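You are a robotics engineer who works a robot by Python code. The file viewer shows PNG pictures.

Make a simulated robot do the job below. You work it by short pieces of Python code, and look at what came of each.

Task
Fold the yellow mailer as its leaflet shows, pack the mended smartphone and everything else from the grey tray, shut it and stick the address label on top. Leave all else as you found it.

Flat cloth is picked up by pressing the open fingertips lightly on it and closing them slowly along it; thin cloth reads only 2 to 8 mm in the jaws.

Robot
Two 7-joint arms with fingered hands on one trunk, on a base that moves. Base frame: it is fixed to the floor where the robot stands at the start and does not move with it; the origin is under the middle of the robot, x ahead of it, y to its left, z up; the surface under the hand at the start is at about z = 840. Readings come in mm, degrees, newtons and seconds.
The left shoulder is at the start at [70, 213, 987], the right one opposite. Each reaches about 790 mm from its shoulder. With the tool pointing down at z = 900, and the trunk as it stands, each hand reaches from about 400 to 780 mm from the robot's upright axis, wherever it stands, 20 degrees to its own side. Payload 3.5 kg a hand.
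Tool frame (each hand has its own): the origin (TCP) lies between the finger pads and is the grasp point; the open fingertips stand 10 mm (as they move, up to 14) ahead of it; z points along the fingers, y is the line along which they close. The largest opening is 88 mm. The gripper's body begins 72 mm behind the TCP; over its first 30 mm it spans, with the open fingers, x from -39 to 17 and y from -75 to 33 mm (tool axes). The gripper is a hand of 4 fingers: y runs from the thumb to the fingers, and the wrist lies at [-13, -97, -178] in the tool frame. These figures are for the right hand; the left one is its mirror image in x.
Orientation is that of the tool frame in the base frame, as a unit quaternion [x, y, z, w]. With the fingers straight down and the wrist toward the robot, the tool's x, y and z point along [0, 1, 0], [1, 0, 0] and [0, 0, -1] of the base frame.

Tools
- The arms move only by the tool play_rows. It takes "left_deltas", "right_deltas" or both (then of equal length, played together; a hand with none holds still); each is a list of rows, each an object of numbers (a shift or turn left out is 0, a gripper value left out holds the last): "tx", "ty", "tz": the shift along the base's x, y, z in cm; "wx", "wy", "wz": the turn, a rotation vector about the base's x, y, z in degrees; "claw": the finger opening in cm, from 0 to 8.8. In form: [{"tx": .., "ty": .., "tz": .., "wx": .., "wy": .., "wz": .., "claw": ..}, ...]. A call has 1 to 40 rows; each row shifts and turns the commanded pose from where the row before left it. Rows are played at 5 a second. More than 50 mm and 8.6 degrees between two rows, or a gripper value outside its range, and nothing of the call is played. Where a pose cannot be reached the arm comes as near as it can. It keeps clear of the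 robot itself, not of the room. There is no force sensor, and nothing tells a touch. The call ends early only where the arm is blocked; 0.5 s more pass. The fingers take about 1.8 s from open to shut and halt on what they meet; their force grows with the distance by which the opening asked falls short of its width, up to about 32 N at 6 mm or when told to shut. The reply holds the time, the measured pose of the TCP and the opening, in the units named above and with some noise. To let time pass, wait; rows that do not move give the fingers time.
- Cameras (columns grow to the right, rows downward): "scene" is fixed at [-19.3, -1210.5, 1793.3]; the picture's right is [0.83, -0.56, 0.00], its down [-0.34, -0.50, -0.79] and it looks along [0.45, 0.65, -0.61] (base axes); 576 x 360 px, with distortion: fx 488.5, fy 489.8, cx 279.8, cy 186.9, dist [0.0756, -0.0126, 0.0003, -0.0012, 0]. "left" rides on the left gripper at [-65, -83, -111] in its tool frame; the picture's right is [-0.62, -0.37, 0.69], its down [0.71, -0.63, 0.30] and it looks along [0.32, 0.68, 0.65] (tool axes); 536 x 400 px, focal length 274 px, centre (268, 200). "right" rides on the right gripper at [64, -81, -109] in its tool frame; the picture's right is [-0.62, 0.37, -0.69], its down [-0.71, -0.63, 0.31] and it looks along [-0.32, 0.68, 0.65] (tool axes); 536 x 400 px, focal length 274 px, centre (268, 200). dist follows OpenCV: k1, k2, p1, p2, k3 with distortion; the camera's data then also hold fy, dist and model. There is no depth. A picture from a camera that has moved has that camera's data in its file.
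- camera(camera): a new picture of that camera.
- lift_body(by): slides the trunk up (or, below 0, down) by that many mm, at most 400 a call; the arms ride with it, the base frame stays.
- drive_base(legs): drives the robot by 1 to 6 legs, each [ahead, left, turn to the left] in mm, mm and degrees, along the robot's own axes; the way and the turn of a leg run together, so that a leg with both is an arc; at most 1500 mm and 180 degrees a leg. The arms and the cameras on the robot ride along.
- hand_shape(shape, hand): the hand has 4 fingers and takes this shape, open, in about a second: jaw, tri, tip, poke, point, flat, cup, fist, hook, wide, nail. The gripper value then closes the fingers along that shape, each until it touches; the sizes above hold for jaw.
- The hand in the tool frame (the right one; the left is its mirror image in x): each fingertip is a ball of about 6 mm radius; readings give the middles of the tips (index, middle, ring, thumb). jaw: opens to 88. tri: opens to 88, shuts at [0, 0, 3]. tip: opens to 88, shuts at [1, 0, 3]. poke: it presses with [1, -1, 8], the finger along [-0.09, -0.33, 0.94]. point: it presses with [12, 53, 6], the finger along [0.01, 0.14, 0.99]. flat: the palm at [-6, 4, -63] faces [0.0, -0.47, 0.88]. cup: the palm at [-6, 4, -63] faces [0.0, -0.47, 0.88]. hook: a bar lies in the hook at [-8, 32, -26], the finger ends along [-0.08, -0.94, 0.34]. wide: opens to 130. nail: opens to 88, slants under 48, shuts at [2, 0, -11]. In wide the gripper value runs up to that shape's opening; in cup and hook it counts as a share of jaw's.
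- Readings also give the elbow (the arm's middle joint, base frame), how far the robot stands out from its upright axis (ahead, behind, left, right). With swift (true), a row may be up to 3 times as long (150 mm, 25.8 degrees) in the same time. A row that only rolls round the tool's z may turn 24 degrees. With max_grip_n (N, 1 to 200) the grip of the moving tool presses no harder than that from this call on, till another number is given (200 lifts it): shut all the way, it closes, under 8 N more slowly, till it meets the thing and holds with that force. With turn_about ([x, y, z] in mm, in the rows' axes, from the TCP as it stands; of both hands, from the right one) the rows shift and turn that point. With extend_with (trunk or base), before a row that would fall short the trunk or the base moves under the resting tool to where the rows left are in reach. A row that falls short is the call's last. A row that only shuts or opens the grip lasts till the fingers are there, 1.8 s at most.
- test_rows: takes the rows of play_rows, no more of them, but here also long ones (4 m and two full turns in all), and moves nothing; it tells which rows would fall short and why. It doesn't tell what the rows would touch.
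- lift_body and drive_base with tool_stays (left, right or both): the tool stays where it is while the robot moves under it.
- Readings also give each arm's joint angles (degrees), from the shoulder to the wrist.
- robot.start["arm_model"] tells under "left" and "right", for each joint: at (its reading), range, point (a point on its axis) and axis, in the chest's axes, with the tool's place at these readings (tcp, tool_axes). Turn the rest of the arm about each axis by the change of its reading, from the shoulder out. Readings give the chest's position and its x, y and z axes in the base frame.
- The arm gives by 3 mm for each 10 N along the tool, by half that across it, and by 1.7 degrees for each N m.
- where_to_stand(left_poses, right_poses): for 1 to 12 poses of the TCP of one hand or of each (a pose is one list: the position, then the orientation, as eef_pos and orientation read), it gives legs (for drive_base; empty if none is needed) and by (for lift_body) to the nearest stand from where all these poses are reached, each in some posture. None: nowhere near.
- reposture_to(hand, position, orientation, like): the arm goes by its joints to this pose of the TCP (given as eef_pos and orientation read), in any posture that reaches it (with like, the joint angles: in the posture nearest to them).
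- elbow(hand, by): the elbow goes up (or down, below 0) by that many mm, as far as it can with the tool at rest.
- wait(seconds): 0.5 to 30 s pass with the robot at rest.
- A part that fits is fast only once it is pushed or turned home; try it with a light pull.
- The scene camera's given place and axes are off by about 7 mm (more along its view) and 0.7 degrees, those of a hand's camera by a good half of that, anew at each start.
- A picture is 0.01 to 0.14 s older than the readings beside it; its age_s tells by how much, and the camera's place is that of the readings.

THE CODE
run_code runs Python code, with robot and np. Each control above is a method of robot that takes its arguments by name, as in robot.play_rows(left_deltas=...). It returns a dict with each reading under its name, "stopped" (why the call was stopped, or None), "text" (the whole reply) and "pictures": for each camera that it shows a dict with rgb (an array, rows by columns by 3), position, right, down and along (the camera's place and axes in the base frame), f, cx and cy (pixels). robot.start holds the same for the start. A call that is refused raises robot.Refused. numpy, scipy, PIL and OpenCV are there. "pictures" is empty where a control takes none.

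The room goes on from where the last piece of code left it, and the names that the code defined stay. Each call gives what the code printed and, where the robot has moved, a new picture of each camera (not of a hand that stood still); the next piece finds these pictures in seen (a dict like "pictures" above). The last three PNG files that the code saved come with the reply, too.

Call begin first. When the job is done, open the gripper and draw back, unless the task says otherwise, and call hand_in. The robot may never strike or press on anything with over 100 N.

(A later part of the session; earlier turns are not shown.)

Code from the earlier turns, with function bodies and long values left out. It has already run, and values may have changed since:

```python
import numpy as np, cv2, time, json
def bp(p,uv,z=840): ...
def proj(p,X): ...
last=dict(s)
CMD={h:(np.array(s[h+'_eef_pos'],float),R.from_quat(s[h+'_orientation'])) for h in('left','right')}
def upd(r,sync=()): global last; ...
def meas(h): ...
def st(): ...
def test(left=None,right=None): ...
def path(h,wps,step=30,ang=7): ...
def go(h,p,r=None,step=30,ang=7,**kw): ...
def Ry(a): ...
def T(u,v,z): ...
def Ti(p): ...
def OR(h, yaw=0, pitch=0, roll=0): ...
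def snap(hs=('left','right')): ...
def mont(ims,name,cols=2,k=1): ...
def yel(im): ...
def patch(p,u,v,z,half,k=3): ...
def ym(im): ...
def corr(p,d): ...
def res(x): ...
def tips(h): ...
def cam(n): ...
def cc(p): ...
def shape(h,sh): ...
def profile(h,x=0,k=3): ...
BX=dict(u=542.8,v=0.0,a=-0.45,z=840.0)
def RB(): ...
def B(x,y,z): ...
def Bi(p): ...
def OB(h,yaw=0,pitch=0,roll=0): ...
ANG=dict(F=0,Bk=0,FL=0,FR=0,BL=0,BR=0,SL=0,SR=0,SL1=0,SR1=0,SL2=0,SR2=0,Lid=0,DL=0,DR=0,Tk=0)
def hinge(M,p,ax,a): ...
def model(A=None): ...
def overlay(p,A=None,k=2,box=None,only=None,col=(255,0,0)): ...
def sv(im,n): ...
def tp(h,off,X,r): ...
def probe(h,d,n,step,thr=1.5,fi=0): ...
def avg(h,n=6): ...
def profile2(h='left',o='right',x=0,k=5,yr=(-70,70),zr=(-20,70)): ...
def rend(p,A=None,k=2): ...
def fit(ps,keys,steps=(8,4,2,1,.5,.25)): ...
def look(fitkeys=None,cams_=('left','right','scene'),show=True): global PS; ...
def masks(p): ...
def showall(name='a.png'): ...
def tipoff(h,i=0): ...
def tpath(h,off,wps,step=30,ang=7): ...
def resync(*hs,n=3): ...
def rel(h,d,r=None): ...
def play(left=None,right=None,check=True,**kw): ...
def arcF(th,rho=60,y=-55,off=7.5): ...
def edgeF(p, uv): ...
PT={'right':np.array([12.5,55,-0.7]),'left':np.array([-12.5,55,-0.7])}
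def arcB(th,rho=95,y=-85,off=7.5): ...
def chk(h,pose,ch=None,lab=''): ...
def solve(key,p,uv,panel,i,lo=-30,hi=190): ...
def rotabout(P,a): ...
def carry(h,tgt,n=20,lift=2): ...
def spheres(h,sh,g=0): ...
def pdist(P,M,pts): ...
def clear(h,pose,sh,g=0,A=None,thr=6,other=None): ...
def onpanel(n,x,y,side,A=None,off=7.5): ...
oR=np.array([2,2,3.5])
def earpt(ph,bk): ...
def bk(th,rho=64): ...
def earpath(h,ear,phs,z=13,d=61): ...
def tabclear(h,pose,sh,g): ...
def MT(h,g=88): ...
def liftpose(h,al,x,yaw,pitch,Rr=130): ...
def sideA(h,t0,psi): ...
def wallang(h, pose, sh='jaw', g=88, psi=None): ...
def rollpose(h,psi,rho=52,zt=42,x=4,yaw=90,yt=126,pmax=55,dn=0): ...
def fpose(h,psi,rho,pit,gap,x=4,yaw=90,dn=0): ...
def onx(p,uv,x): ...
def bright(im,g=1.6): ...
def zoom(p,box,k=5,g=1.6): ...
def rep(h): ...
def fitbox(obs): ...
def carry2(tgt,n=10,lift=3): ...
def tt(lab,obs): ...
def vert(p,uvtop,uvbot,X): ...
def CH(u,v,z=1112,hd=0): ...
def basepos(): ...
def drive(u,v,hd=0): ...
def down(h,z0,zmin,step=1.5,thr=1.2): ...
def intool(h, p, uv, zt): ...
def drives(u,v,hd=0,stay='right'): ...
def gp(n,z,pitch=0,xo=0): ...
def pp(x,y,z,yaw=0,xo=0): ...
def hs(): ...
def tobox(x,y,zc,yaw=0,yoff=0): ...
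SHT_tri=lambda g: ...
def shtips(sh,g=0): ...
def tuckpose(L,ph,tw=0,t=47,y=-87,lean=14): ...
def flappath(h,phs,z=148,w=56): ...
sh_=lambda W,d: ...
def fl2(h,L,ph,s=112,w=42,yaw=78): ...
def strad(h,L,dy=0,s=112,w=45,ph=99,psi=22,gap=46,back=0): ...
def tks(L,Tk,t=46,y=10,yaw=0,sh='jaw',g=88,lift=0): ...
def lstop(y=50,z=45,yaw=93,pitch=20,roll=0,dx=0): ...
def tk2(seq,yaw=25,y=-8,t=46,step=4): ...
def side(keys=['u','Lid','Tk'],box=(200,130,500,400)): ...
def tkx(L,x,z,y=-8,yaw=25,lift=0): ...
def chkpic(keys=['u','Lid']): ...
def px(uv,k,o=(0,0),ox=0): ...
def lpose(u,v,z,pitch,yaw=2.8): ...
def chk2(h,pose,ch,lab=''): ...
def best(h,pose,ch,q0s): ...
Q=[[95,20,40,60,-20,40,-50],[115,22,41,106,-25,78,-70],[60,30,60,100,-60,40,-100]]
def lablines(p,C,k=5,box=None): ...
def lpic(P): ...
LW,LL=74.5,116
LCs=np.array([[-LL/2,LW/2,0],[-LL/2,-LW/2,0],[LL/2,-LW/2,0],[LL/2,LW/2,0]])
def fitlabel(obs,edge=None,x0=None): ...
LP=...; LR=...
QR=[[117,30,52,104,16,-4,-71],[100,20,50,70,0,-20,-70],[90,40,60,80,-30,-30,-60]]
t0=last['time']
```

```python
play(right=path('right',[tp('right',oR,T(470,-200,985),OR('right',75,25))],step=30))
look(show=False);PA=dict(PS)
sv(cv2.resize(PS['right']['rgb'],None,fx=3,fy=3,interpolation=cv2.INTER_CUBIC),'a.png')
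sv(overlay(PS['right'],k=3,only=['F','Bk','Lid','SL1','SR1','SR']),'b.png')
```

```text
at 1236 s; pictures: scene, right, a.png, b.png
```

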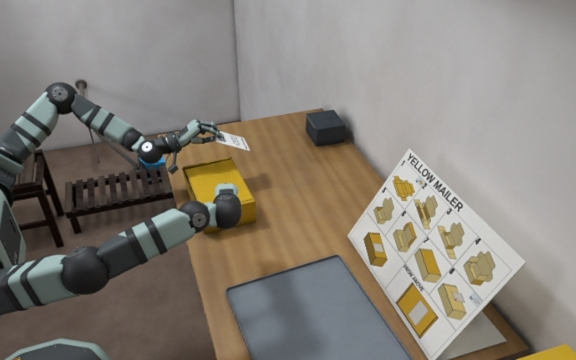

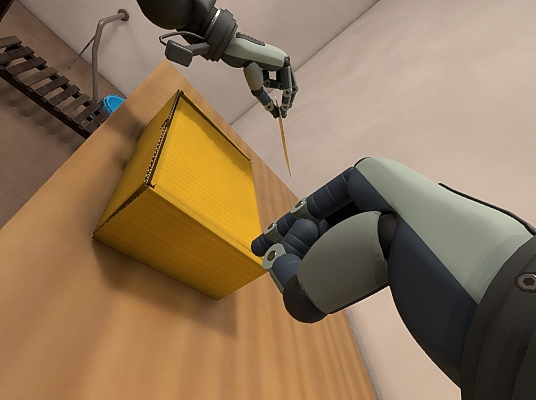

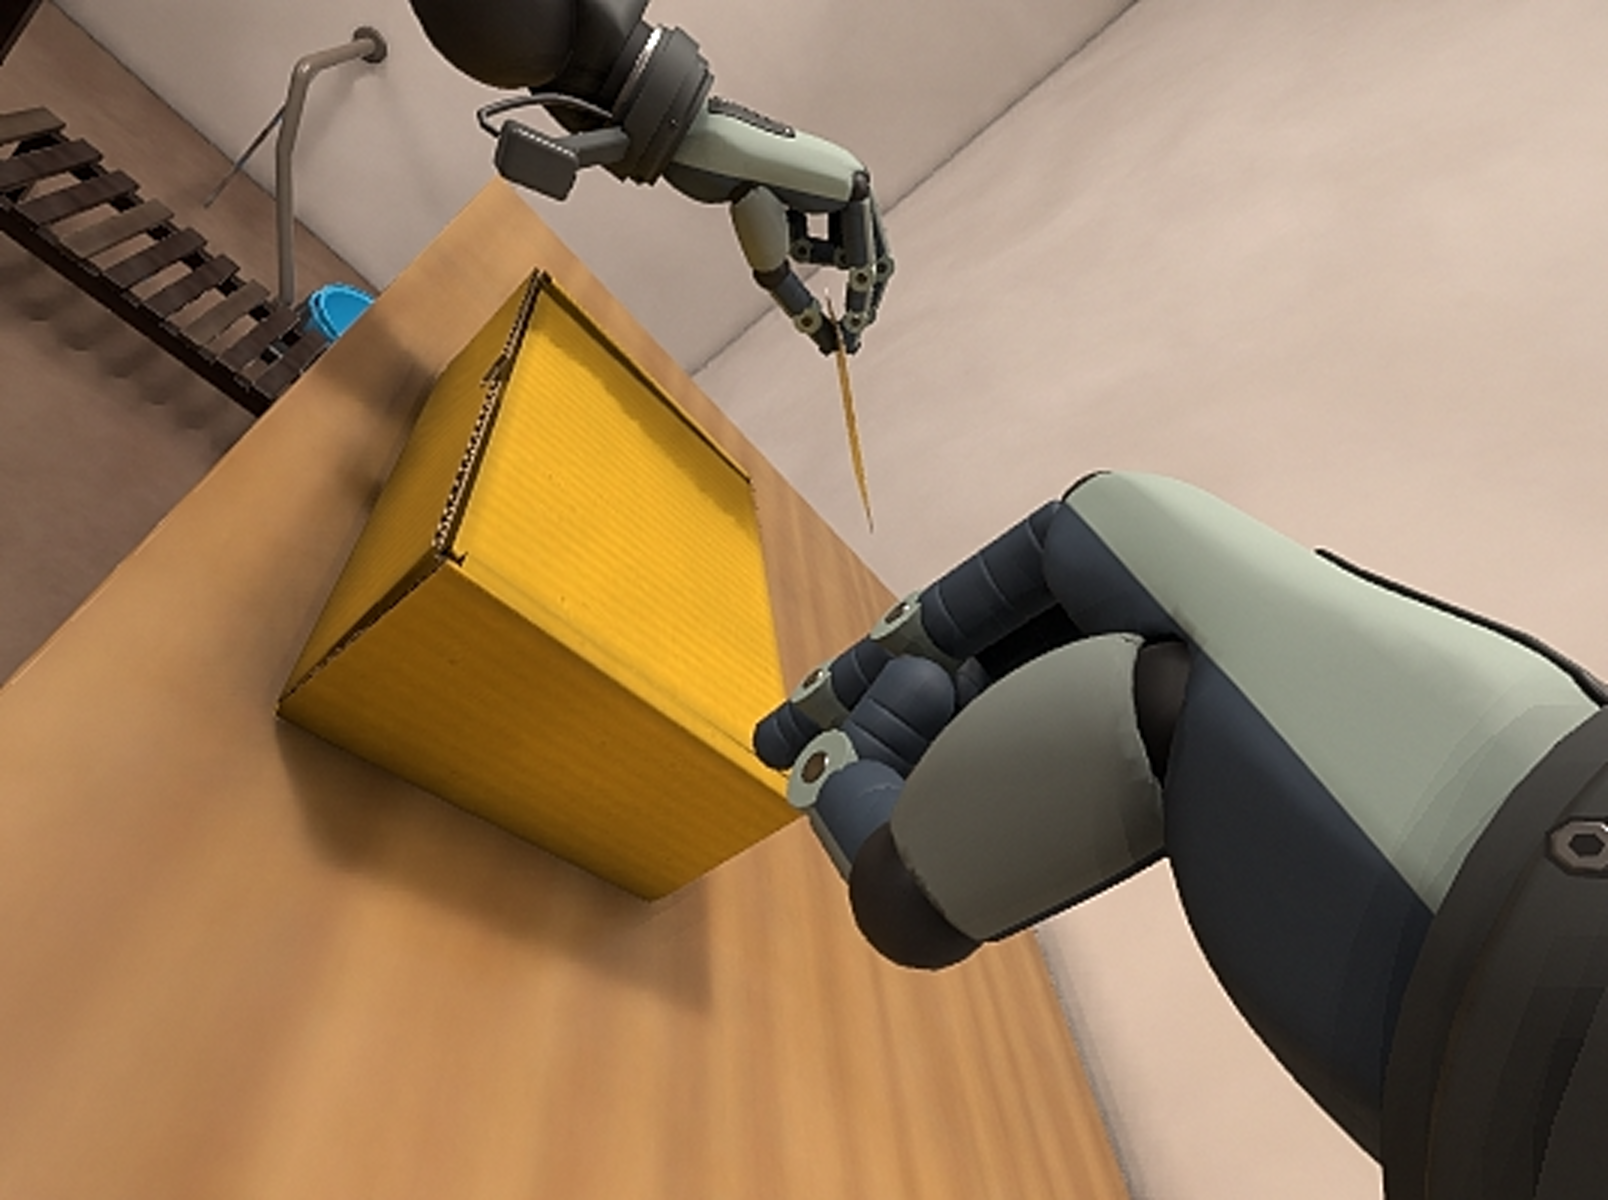

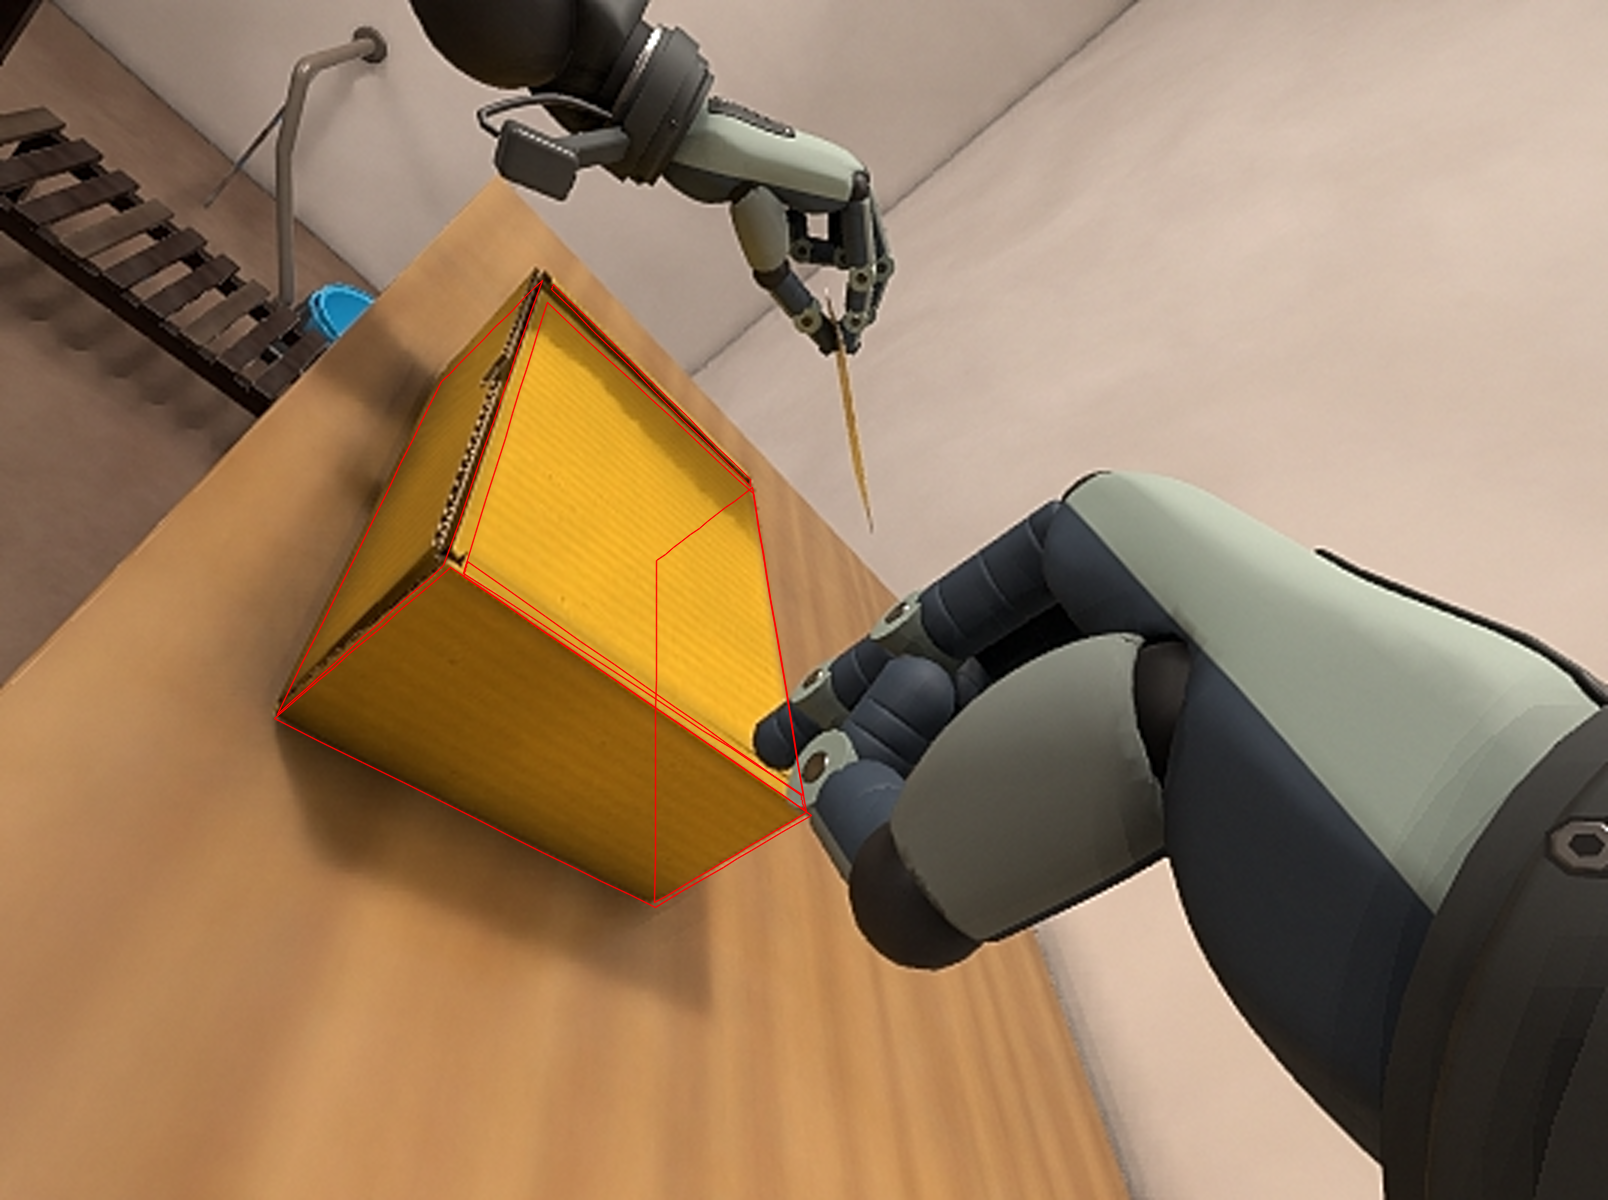

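```python
pr=PA['right']
fitbox([(pr,px((277,715),3),(-78.2,-119.5,1)),(pr,px((652,901),3),(78,-119.5,1)),(pr,px((539,268),3),(-77.5,119.5,82.5)),(pr,px((750,476),3),(77.5,119.5,82.5)),(pr,px((447,562),3),(-77.5,-119.5,81.5))])
def labpose(slope,xf=56.5,y=-19.6,zf=81):
    # left TCP pose with the label's far edge centre at box (xf,y,zf), sloping down by 'slope'
    rl=RB()*Ry(slope);c=B(xf,y,zf)-rl.apply([LL/2,0,0]);r=rl*LR.inv();return (c-r.apply(LP),r)
for s,zf in((20,110),(20,81),(12,81)):
    ps=labpose(s,zf=zf);print(s,zf,np.round(Bi(ps[0])),clear('left',ps,'tri',0,thr=15));chk2('left',ps,None)
q=path('left',[(T(490,30,1010),CMD['left'][1]),labpose(20,zf=110)],step=12,ang=2)
print(test(left=q))
```

```text
{'u': 496.9, 'v': -3.1, 'a': 2.7, 'z': 840.5} [-2.5  0.3  0.5 -0.1  1.8 -0.8  0.5 -1.3  2.  -0.1]
20 110 [-43. -21. 147.] {}
 [([126, 14, 39, 110, -12, 91, -54], 24, 'elb', [153, 179, 1131], 'wr', [257, -23, 944])]
20 81 [-43. -21. 118.] {}
 [([124, 10, 34, 109, -14, 94, -50], 21, 'elb', [161, 160, 1124], 'wr', [257, -23, 915])]
12 81 [-47. -21. 104.] {'F:th': 2, 'Lid:th': 8, 'Lid:tip3': 15, 'Tk:th': 8}
 [([123, 0, 24, 106, -15, 104, -40], 11, 'elb', [167, 112, 1117], 'wr', [261, -22, 874])]
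every row is in reach
left fingertips at the last pose, as now bent (base frame): [[437.0, -152.0, 989.0], [439.0, -137.0, 989.0], [386.0, -112.0, 997.0], [435.0, -143.0, 982.0]]
at 1236 s; pictures: scene
```

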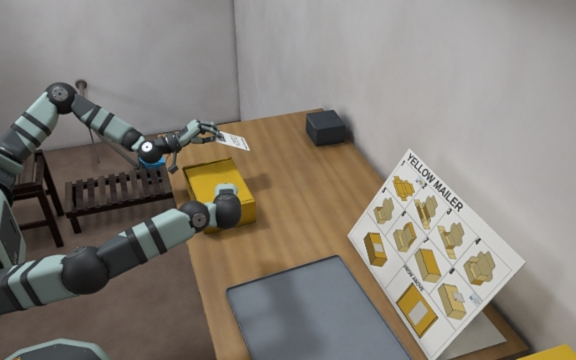

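```python
BX.update(u=497.5,v=-4.5,a=1.8)
play(left=path('left',[(T(490,30,1015),CMD['left'][1]),labpose(23,zf=106)],step=12,ang=2))
def labW():
    pm,rm=meas('left');return pm+rm.apply(LP+LR.apply(LCs))
def polyon(im,p,W,k,col):
    uv=np.array([proj(p,w)[0] for w in W]);cv2.polylines(im,[np.round((uv+.5)*k-.5).astype(np.int32)],True,col,1,cv2.LINE_AA);return im
TG=[B(x,y,80) for x,y in((-59.5,17.6),(-59.5,-56.8),(56.5,-56.8),(56.5,17.6))]
def lshow(held=True,boxr=(60,40,360,300)):
    look(show=False);ims=[]
    for n,k,bx in(('right',3,boxr),('scene',7,(150,100,280,240))):
        im=cv2.resize(PS[n]['rgb'],None,fx=k,fy=k,interpolation=cv2.INTER_CUBIC);polyon(im,PS[n],TG,k,(0,0,255))
        if held: polyon(im,PS[n],labW(),k,(255,0,0))
        im=im[bx[1]*k:bx[3]*k,bx[0]*k:bx[2]*k];ims.append(cv2.resize(im,None,fx=850/im.shape[0],fy=850/im.shape[0]))
    h=min(i.shape[0] for i in ims);sv(np.hstack([i[:h] for i in ims]),'a.png')
lshow();print(np.round(Bi(labW()),1));st()
```

```text
Traceback (most recent call last):
  File "code215", line 2, in <module>
    play(left=path('left',[(T(490,30,1015),CMD['left'][1]),labpose(23,zf=106)],step=12,ang=2))
    ~~~~^^^^^^^^^^^^^^^^^^^^^^^^^^^^^^^^^^^^^^^^^^^^^^^^^^^^^^^^^^^^^^^^^^^^^^^^^^^^^^^^^^^^^^
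  File "code31", line 13, in play
    ok=_play(left,right,**kw)
  File "code12", line 12, in play
    extra=[l for l in r['text'].split('\n') if l.split(':')[0] not in s and 'joints allow' not in l]
                                               ^^^^^^^^^^^^^^^^^^^^^^^^
TypeError: argument of type 'int' is not iterable
at 1240 s; pictures: scene, left
```

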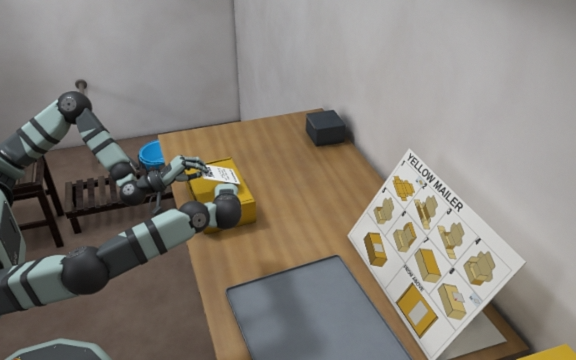

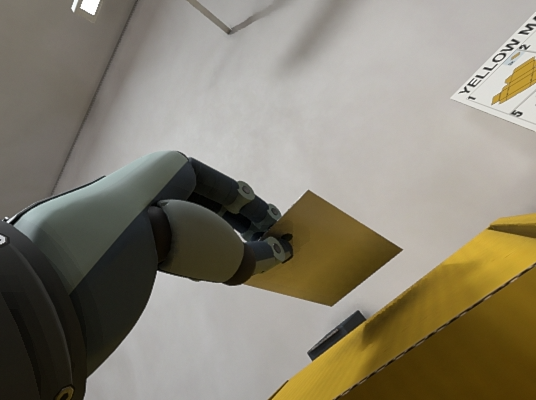

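```python
s=robot.start
st(); print(Bi(CMD['left'][0]),Bi(labpose(23,zf=106)[0]))
```

```text
left [ 435.2 -144.7  986.8] err [ 0.3 -0.3 -1.7] 0.2 gap 0.3 tri q [124.7, 17.2, 40.3, 110.5, -17.5, 87.5, -61.3] elb [196.1, 147.5, 1123.1]
right [ 403.2 -317.4  987.5] err [0.9 1.3 0.2] 0.3 gap 0.0 poke q [115.4, 28.0, 66.4, 49.4, 22.0, -62.6, -91.7] elb [42.0, -442.6, 1088.2]
t 1239.6 base [-184.9, -41.4, -15.1] chest [-182.1, -44.8, 981.7]
[-40.8 -21.2 148. ] [-40.8 -21.2 148. ]
at 1240 s; pictures: none, as the robot has not moved
```

```python
def labW():
    pm,rm=meas('left');return pm+rm.apply(LP+LR.apply(LCs))
def polyon(im,p,W,k,col):
    uv=np.array([proj(p,w)[0] for w in W]);cv2.polylines(im,[np.round((uv+.5)*k-.5).astype(np.int32)],True,col,1,cv2.LINE_AA);return im
def TGf(): return [B(x,y,80) for x,y in((-59.5,17.6),(-59.5,-56.8),(56.5,-56.8),(56.5,17.6))]
def lshow(held=True,boxr=(60,40,360,300)):
    look(show=False);ims=[]
    for n,k,bx in(('right',3,boxr),('scene',7,(150,100,280,240))):
        im=cv2.resize(PS[n]['rgb'],None,fx=k,fy=k,interpolation=cv2.INTER_CUBIC);polyon(im,PS[n],TGf(),k,(0,0,255))
        if held: polyon(im,PS[n],labW(),k,(255,0,0))
        im=im[bx[1]*k:bx[3]*k,bx[0]*k:bx[2]*k];ims.append(cv2.resize(im,None,fx=850/im.shape[0],fy=850/im.shape[0]))
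    h=min(i.shape[0] for i in ims);sv(np.hstack([i[:h] for i in ims]),'a.png')
play(right=path('right',[tp('right',oR,B(40,-120,150),OB('right',62,25))],step=20))
lshow();print(np.round(Bi(labW()),1))
for yaw,pit in((55,25),(65,20)):
    ps=tp('right',oR,B(46,-20,92),OB('right',yaw,pit));print(clear('right',ps,'poke',0,thr=15,other=('left',labpose(23,zf=52,xf=49),'tri',0)));chk2('right',ps,None)
```

```text
[[-49.4  17.9 150.8]
 [-49.6 -56.6 150.4]
 [ 57.2 -56.7 105.1]
 [ 57.4  17.8 105.4]]
{'Lid:tip0': 7}
 [([108, 0, 52, 33, 1, -38, -58], 23, 'elb', [191, -279, 1055], 'wr', [465, -170, 1055])]
{'Lid:tip0': 7}
 []
at 1241 s; pictures: scene, right, a.png
```

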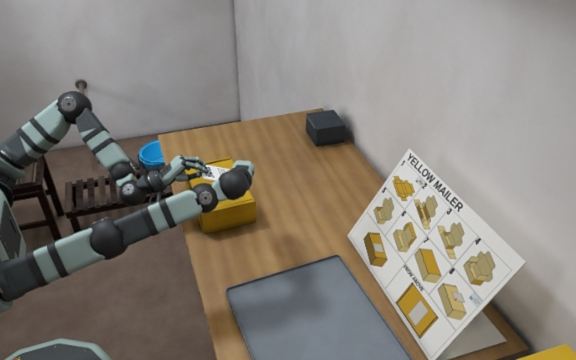

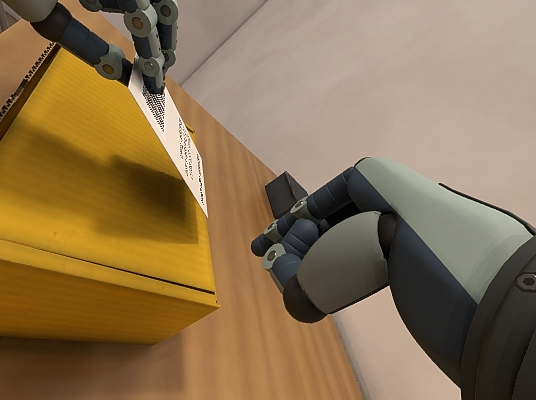

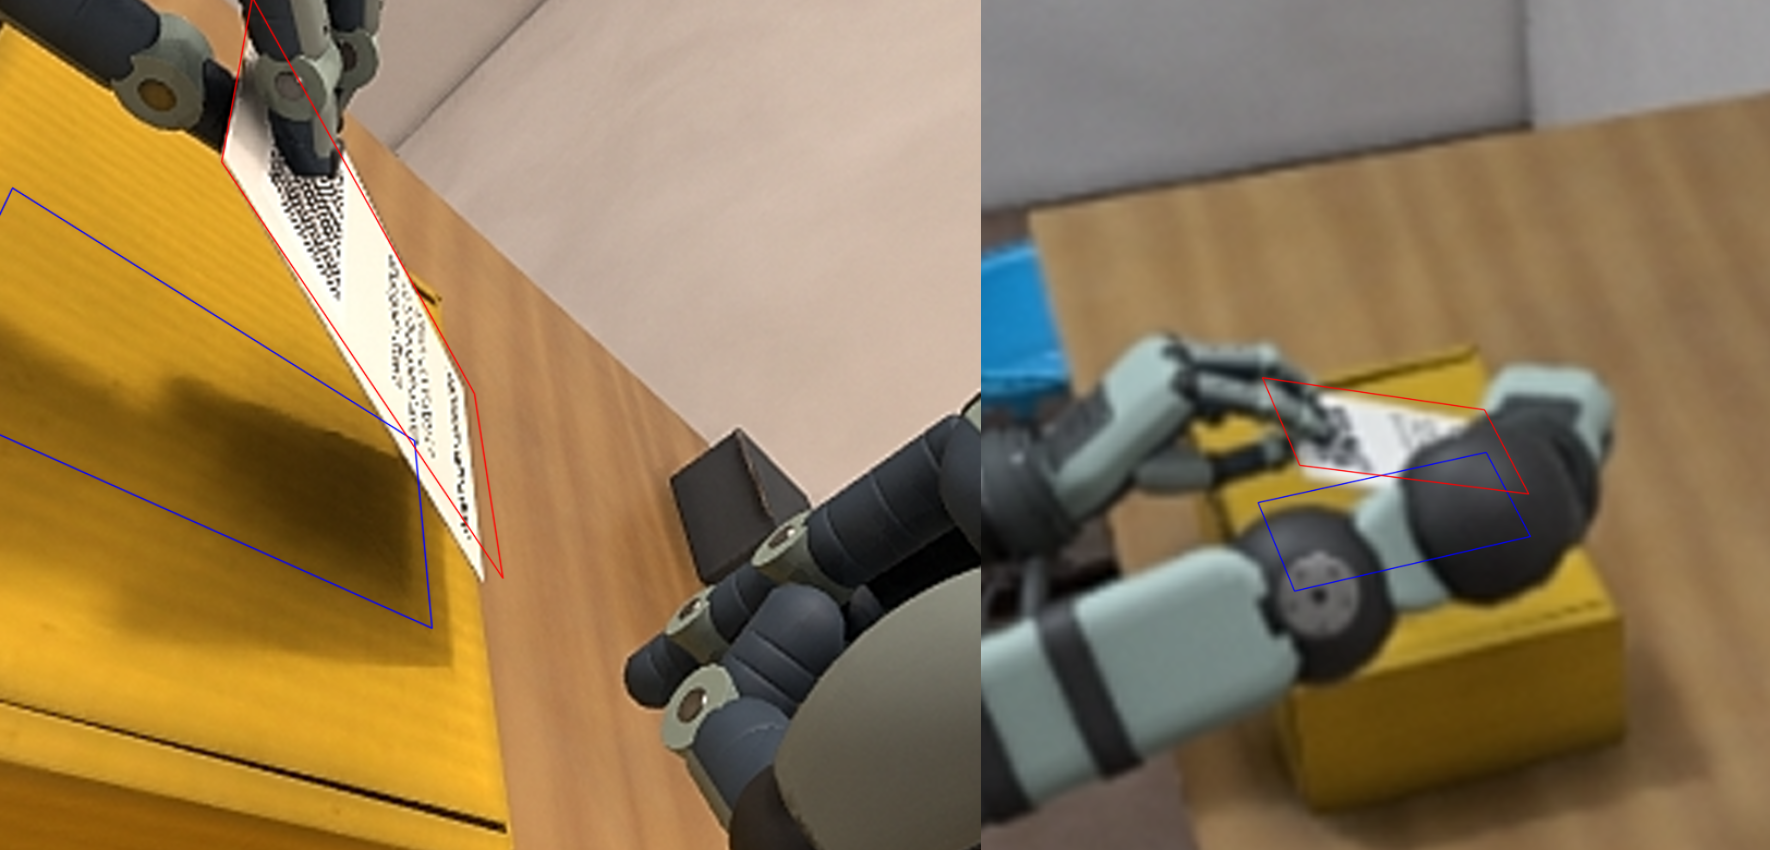

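```python
sv(np.hstack([zoom(PS['left'],(220,160,420,330),k=5,g=1.4),zoom(PS['right'],(100,60,300,230),k=5,g=1.0)]),'a.png');PB=dict(PS)
```

```text
at 1241 s; pictures: a.png
```

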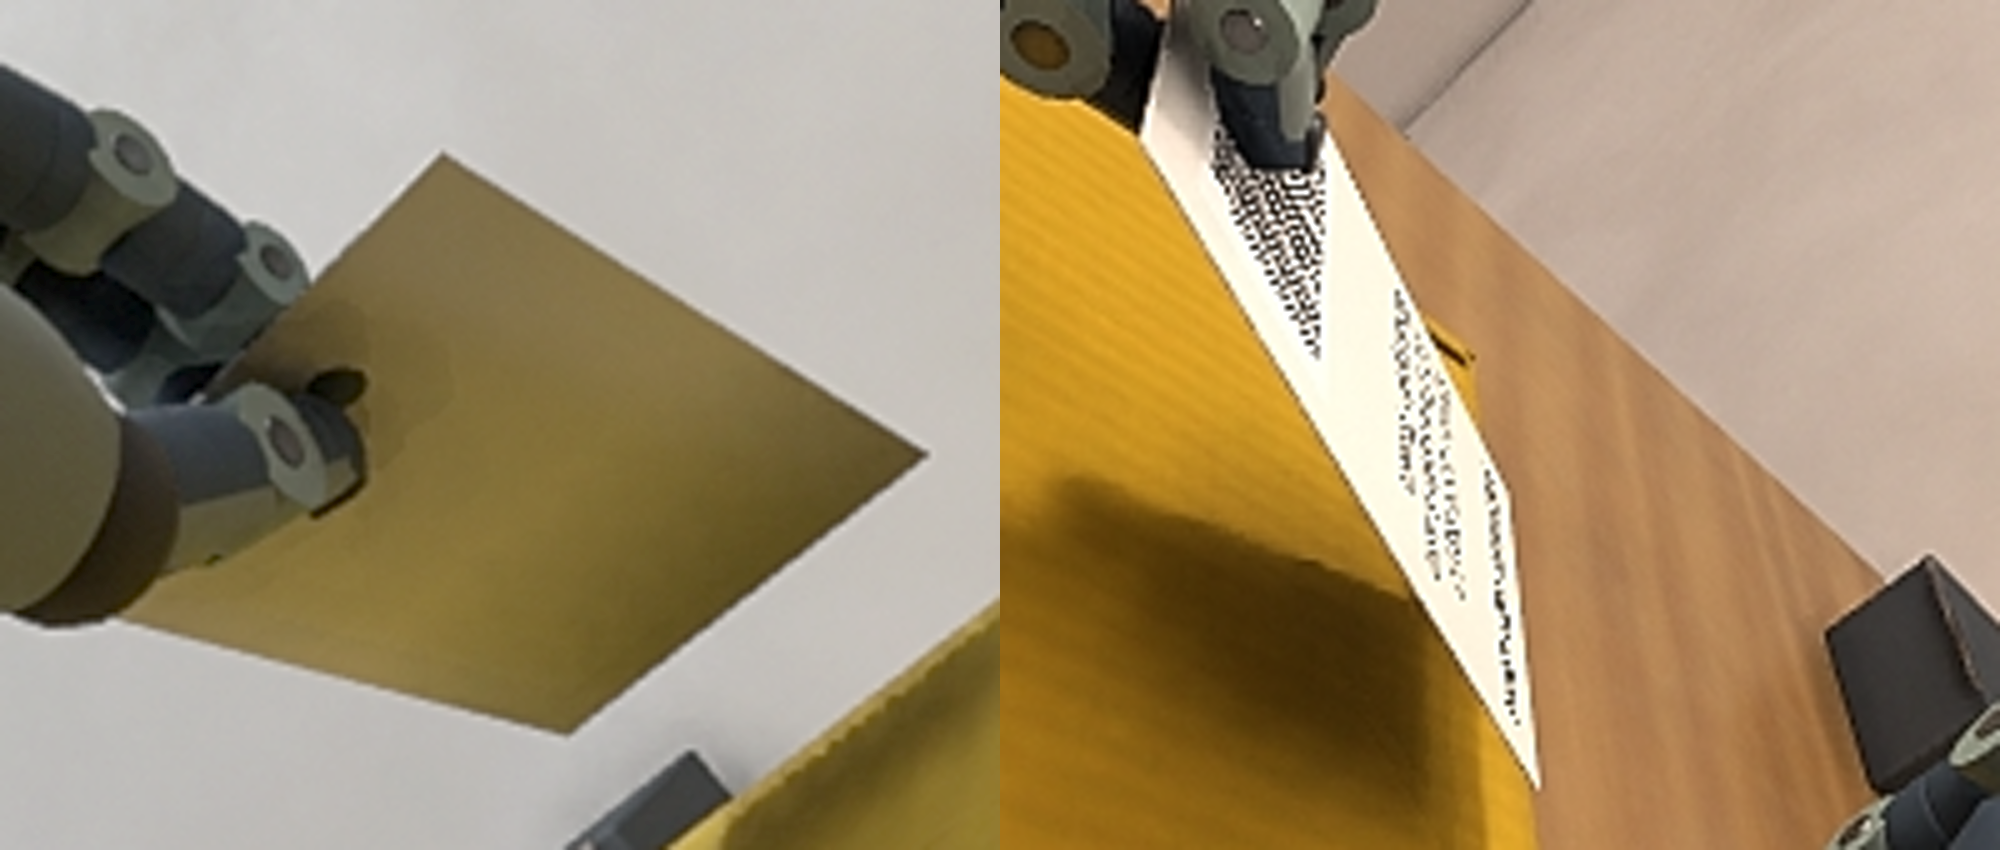

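```python
pl,pr=PB['left'],PB['right'];oa=(220,160);ob=(100,60)
LP,LR=fitlabel([(pl,1,px((443,151),5,oa),1),(pl,2,px((931,454),5,oa),1),(pl,3,px((570,737),5,oa),1),(pr,1,px((1140,140),5,ob,1000),.7),(pr,2,px((1540,795),5,ob,1000),.7),(pr,3,px((1510,490),5,ob,1000),.7)],edge=(pl,0,3,px((120,619),5,oa)))
print(np.round(LP+LR.apply(LCs),1));print(np.round(Bi(labW()),1))
print(Bi(bp(pr,px((1475,355),5,ob,1000),840.5+82.5)),Bi(bp(pr,(219.5,305.5),840.5+82)))
```

```text
res [-0.3 -0.3 -0.9  1.   0.6 -0.1 -0.7  0.2  0.7 -0.6 -0.1  1.6  0.6  0.2] T [500.1 -25.2 968.3] rv [ 1.  25.1  2.1]
[[ 36.8   1.9 -12.1]
 [-37.7   0.6 -11.3]
 [-36.2 -11.3 104.1]
 [ 38.3 -10.  103.3]]
[[-50.6  15.8 153.2]
 [-50.6 -58.6 151.5]
 [ 54.5 -57.4 102.3]
 [ 54.5  17.  104. ]]
[ 75.5 116.2  82.5] [  76.1 -119.9   82. ]
at 1241 s; pictures: none, as the robot has not moved
```

```python
p0,r0=labpose(26,xf=56,zf=81)
def pinchpose(z,x=None): 
    X=Bi(p0+r0.apply([0,0,3]));Rr=np.hypot(56-X[0],X[2]-81)
    return tp('left',[0,0,3],B(56-np.sqrt(Rr**2-(z-80.5)**2) if x is None else x,X[1],z),r0)
print(Bi(p0+r0.apply([0,0,3])))
for z in(110,100,96): print(z,Bi(pinchpose(z)[0]),clear('left',pinchpose(z),'tri',0,thr=14),clear('left',pinchpose(z),'tri',12,thr=10))
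play(left=path('left',[labpose(26,xf=56,zf=92),(p0,r0)],step=4,ang=1.5))
lshow();print(np.round(Bi(labW()),1))
```

```text
[-34.9 -19.3 125.6]
110 [-43.7 -19.3 111. ] {} {}
100 [-46.2 -19.3 101. ] {'F:th': 7, 'Lid:th': 11, 'Lid:tip3': 12, 'Tk:th': 11} {'F:th': 4, 'Lid:th': 6, 'Lid:tip3': 6, 'Tk:th': 7}
96 [-46.9 -19.3  97. ] {'F:th': 4, 'Lid:th': 7, 'Lid:tip3': 8, 'Tk:th': 7} {'F:th': 0, 'Lid:th': 2, 'Lid:tip3': 3, 'Tk:th': 3}
[[-46.7  16.7 131.2]
 [-46.6 -57.8 131.2]
 [ 57.8 -57.8  80.7]
 [ 57.7  16.7  80.6]]
at 1243 s; pictures: scene, left, a.png
```

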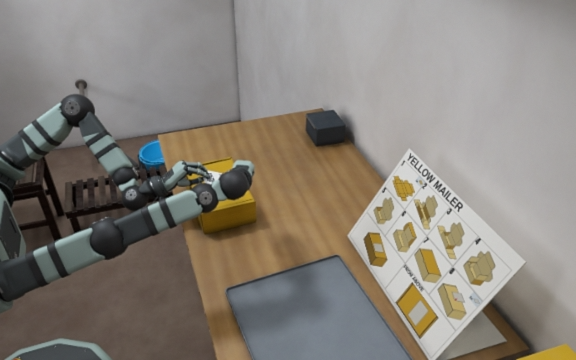

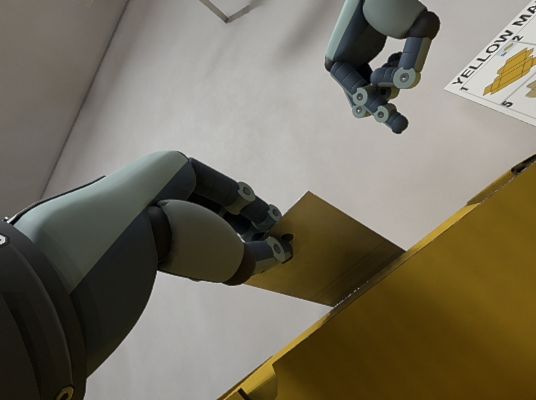

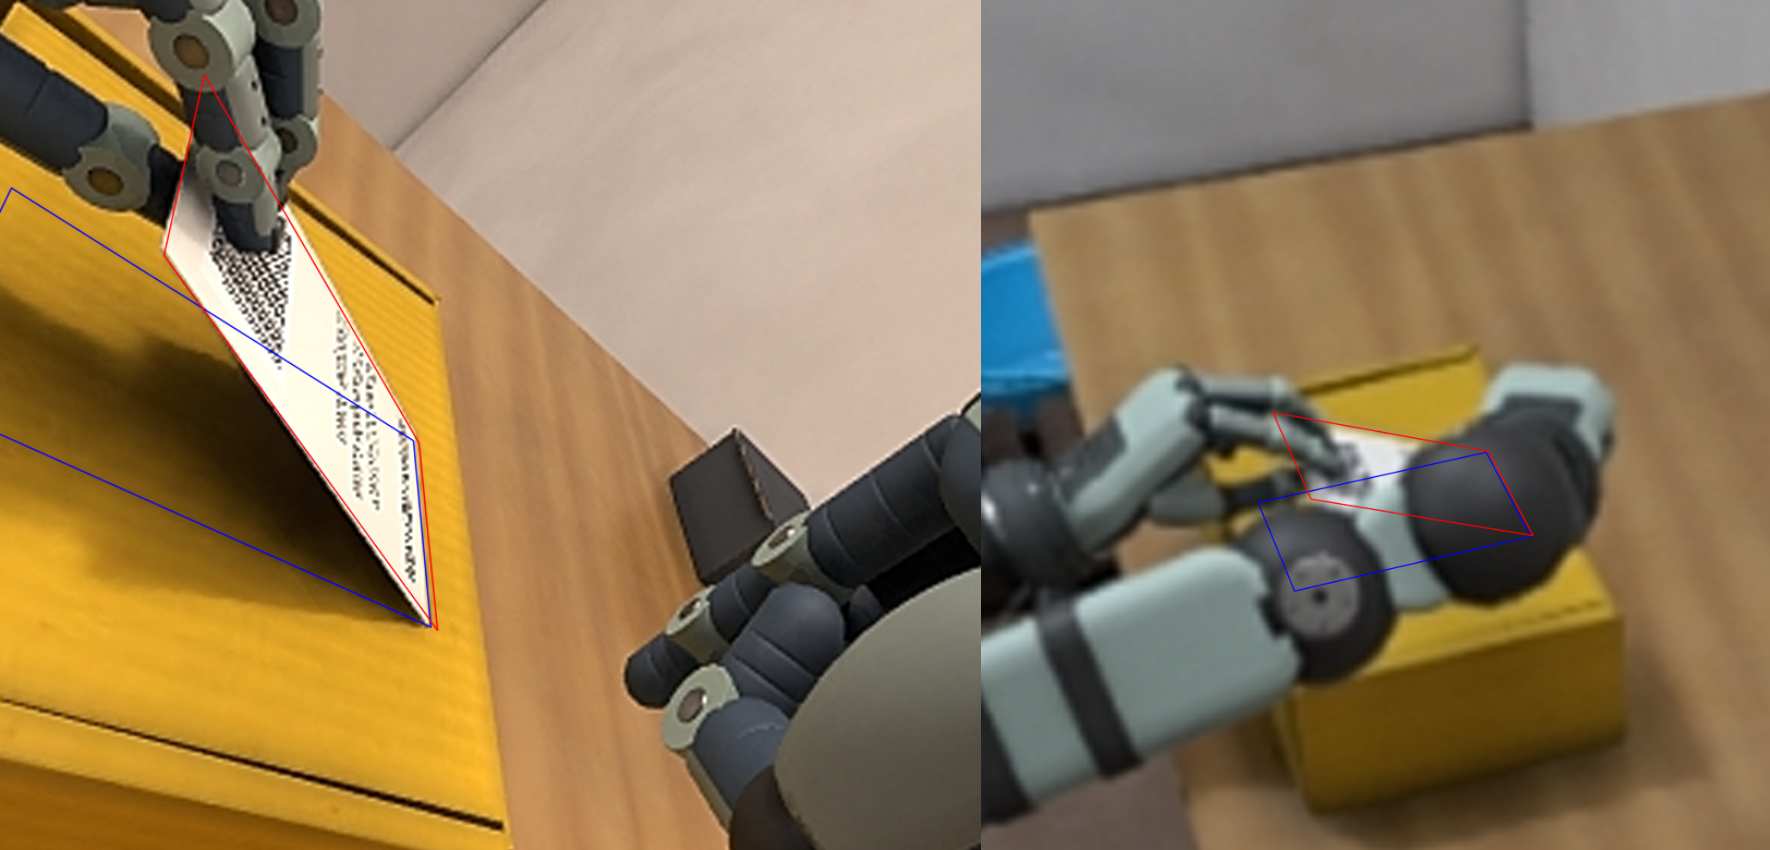

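```python
play(left=path('left',[pinchpose(z) for z in(118,110,104,99)],step=3,ang=1.5))
lshow(held=False);print(np.round(Bi(tips('left')),1));rep('left')
```

```text
[[ -43.6  -29.3  100.3]
 [ -43.   -13.1  101.6]
 [-100.3    0.3  112.3]
 [ -47.9  -19.5   93.2]]
left [-47.6 -21.2  98.3] err [-1.2 -1.9 -1.7] gap 0.1 [-29.3 -13.1   0.3 -19.5]
at 1246 s; pictures: scene, left, a.png
```

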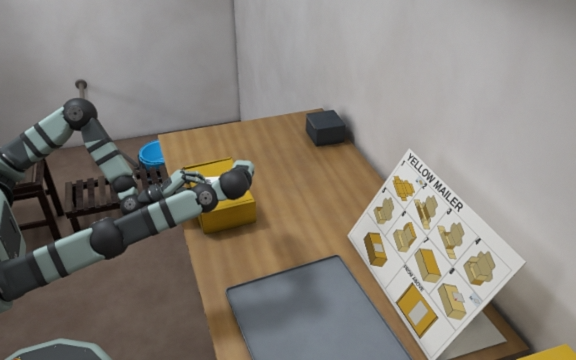

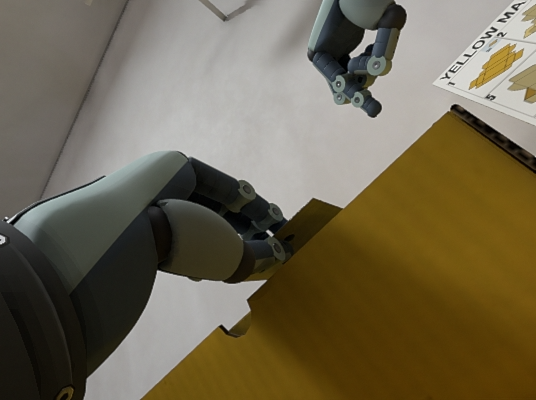

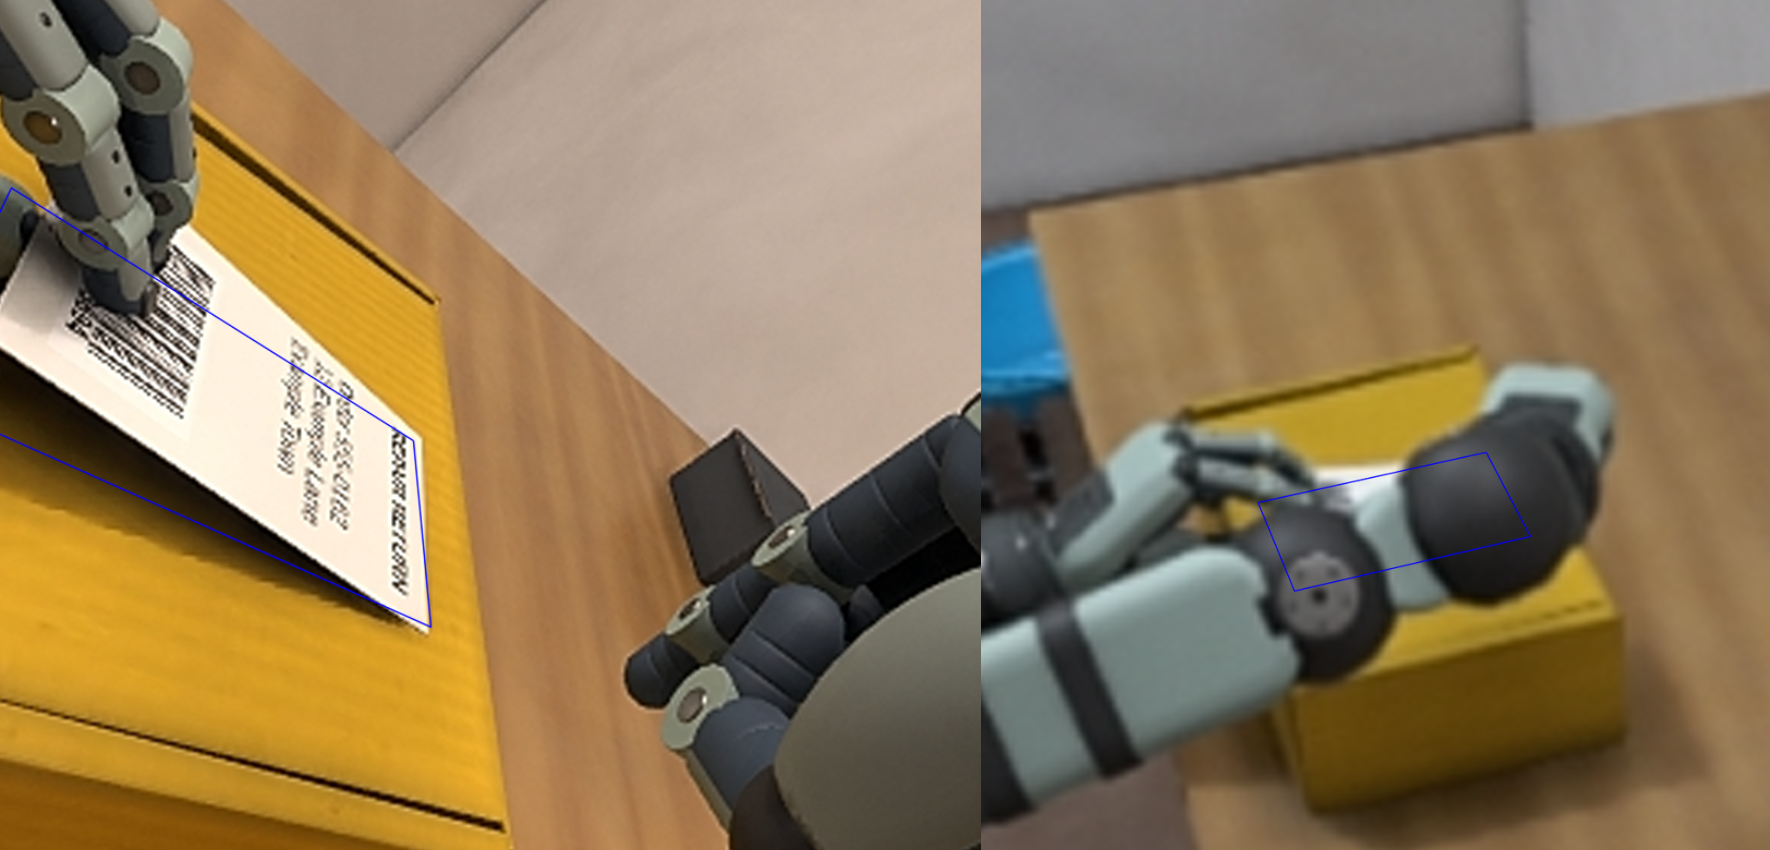

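```python
rr=OB('right',50,27)
print('tip off',last['right_fingertips'][0])
oP=np.array([1.2,3.8,3.4])
play(right=path('right',[tp('right',oP,B(47,-50,125),rr),tp('right',oP,B(47,-21,102),rr)],step=15))
for z in(95,92,90.5,89.5,88.5):
    go('right',*tp('right',oP,B(47,-21,z),rr),step=3);print(z,np.round(Bi(tips('right'))[0],1),np.round(meas('right')[0]-CMD['right'][0],1),last['right_fingertips'][0])
pr=cam('right');sv(zoom(pr,(150,130,350,330),k=5,g=0.9),'a.png')
```

```text
tip off [1.9, 0.2, 2.0]
95 [ 45.2 -22.3  94.6] [ 1.5  0.9 -0. ] [1.9, 0.2, 2.0]
92 [ 45.2 -22.7  90.3] [ 1.4  0.5 -1.3] [1.9, 0.2, 2.0]
90.5 [ 46.2 -23.6  90. ] [ 2.2 -0.6 -0.1] [1.9, 0.2, 2.0]
89.5 [ 45.1 -23.   89.3] [1.2 0.2 0.2] [1.9, 0.2, 2.0]
88.5 [ 44.5 -22.8  88.3] [0.7 0.6 0.2] [1.9, 0.2, 2.0]
at 1252 s; pictures: scene, right, a.png
```

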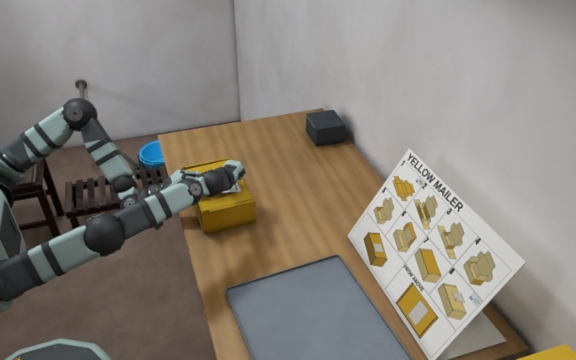

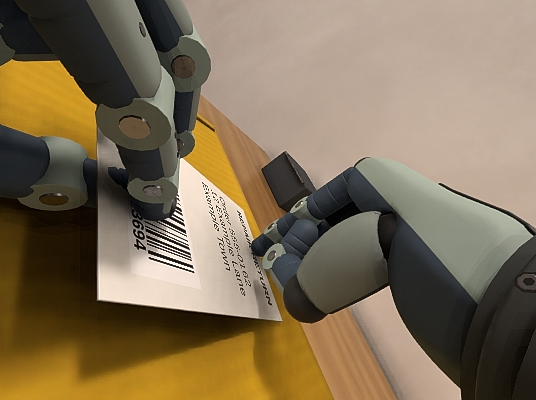

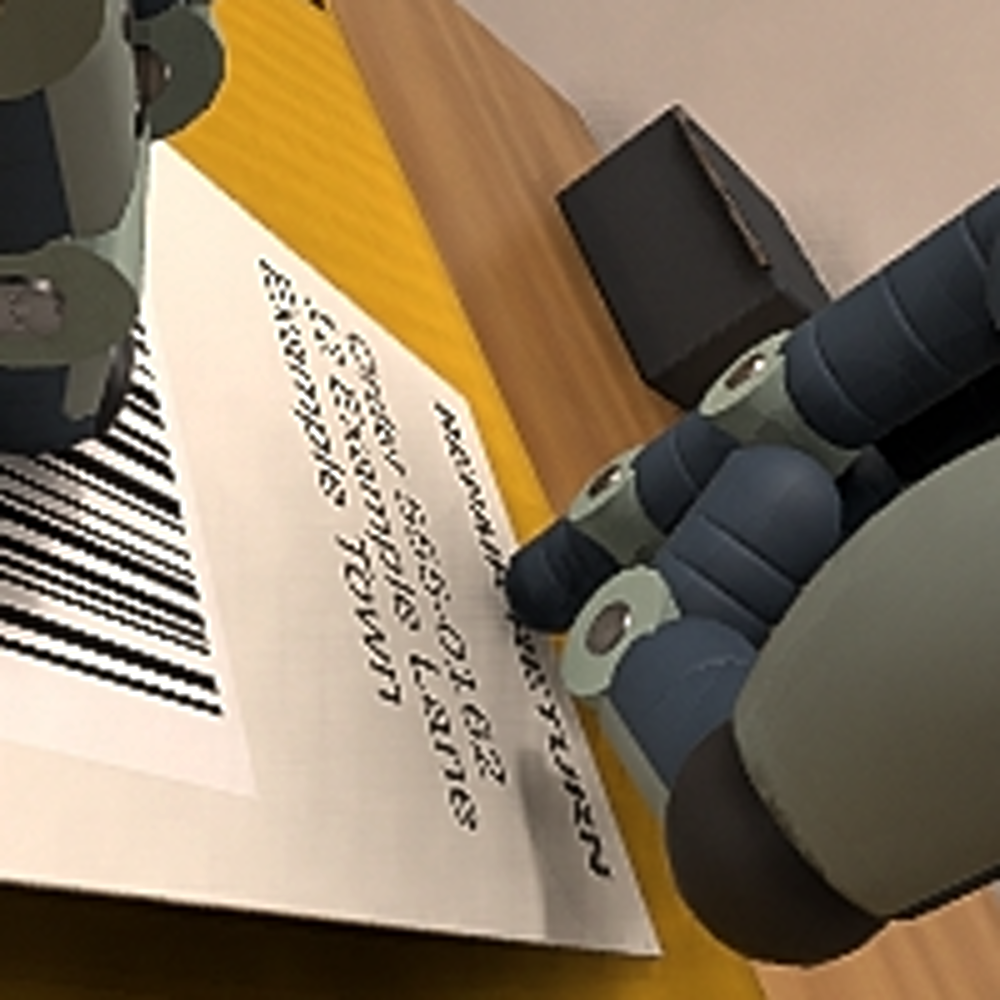

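```python
for z in(87.5,86.5):
    go('right',*tp('right',oP,B(47,-21,z),rr),step=3);print(z,np.round(Bi(tips('right'))[0],1),np.round(meas('right')[0]-CMD['right'][0],1),last['right_fingertips'][0])
print('cam',Bi(cam('right')['position']))
for dx in(0,-15,-30,-50): print(dx,clear('left',rel('left',[dx,0,0],CMD['left'][1]),'tri',12,thr=8,other=('right',CMD['right'],'poke',0)))
pr=cam('right');sv(zoom(pr,(150,130,350,330),k=5,g=0.9),'a.png')
```

```text
87.5 [ 44.5 -23.   87.8] [0.6 0.4 0.7] [1.9, 0.2, 2.0]
86.5 [ 45.4 -22.   85.5] [ 1.7  1.1 -0.6] [1.9, 0.2, 2.0]
cam [-92.8 -84.  150.2]
0 {'F:th': 3, 'Lid:th': 5, 'Lid:tip3': 6, 'Tk:th': 6}
-15 {'F:th': 2, 'Lid:th': 6, 'Lid:tip3': 6, 'Tk:th': 6}
-30 {'F:th': 7, 'F:tip3': 2}
-50 {}
at 1253 s; pictures: scene, a.png
```

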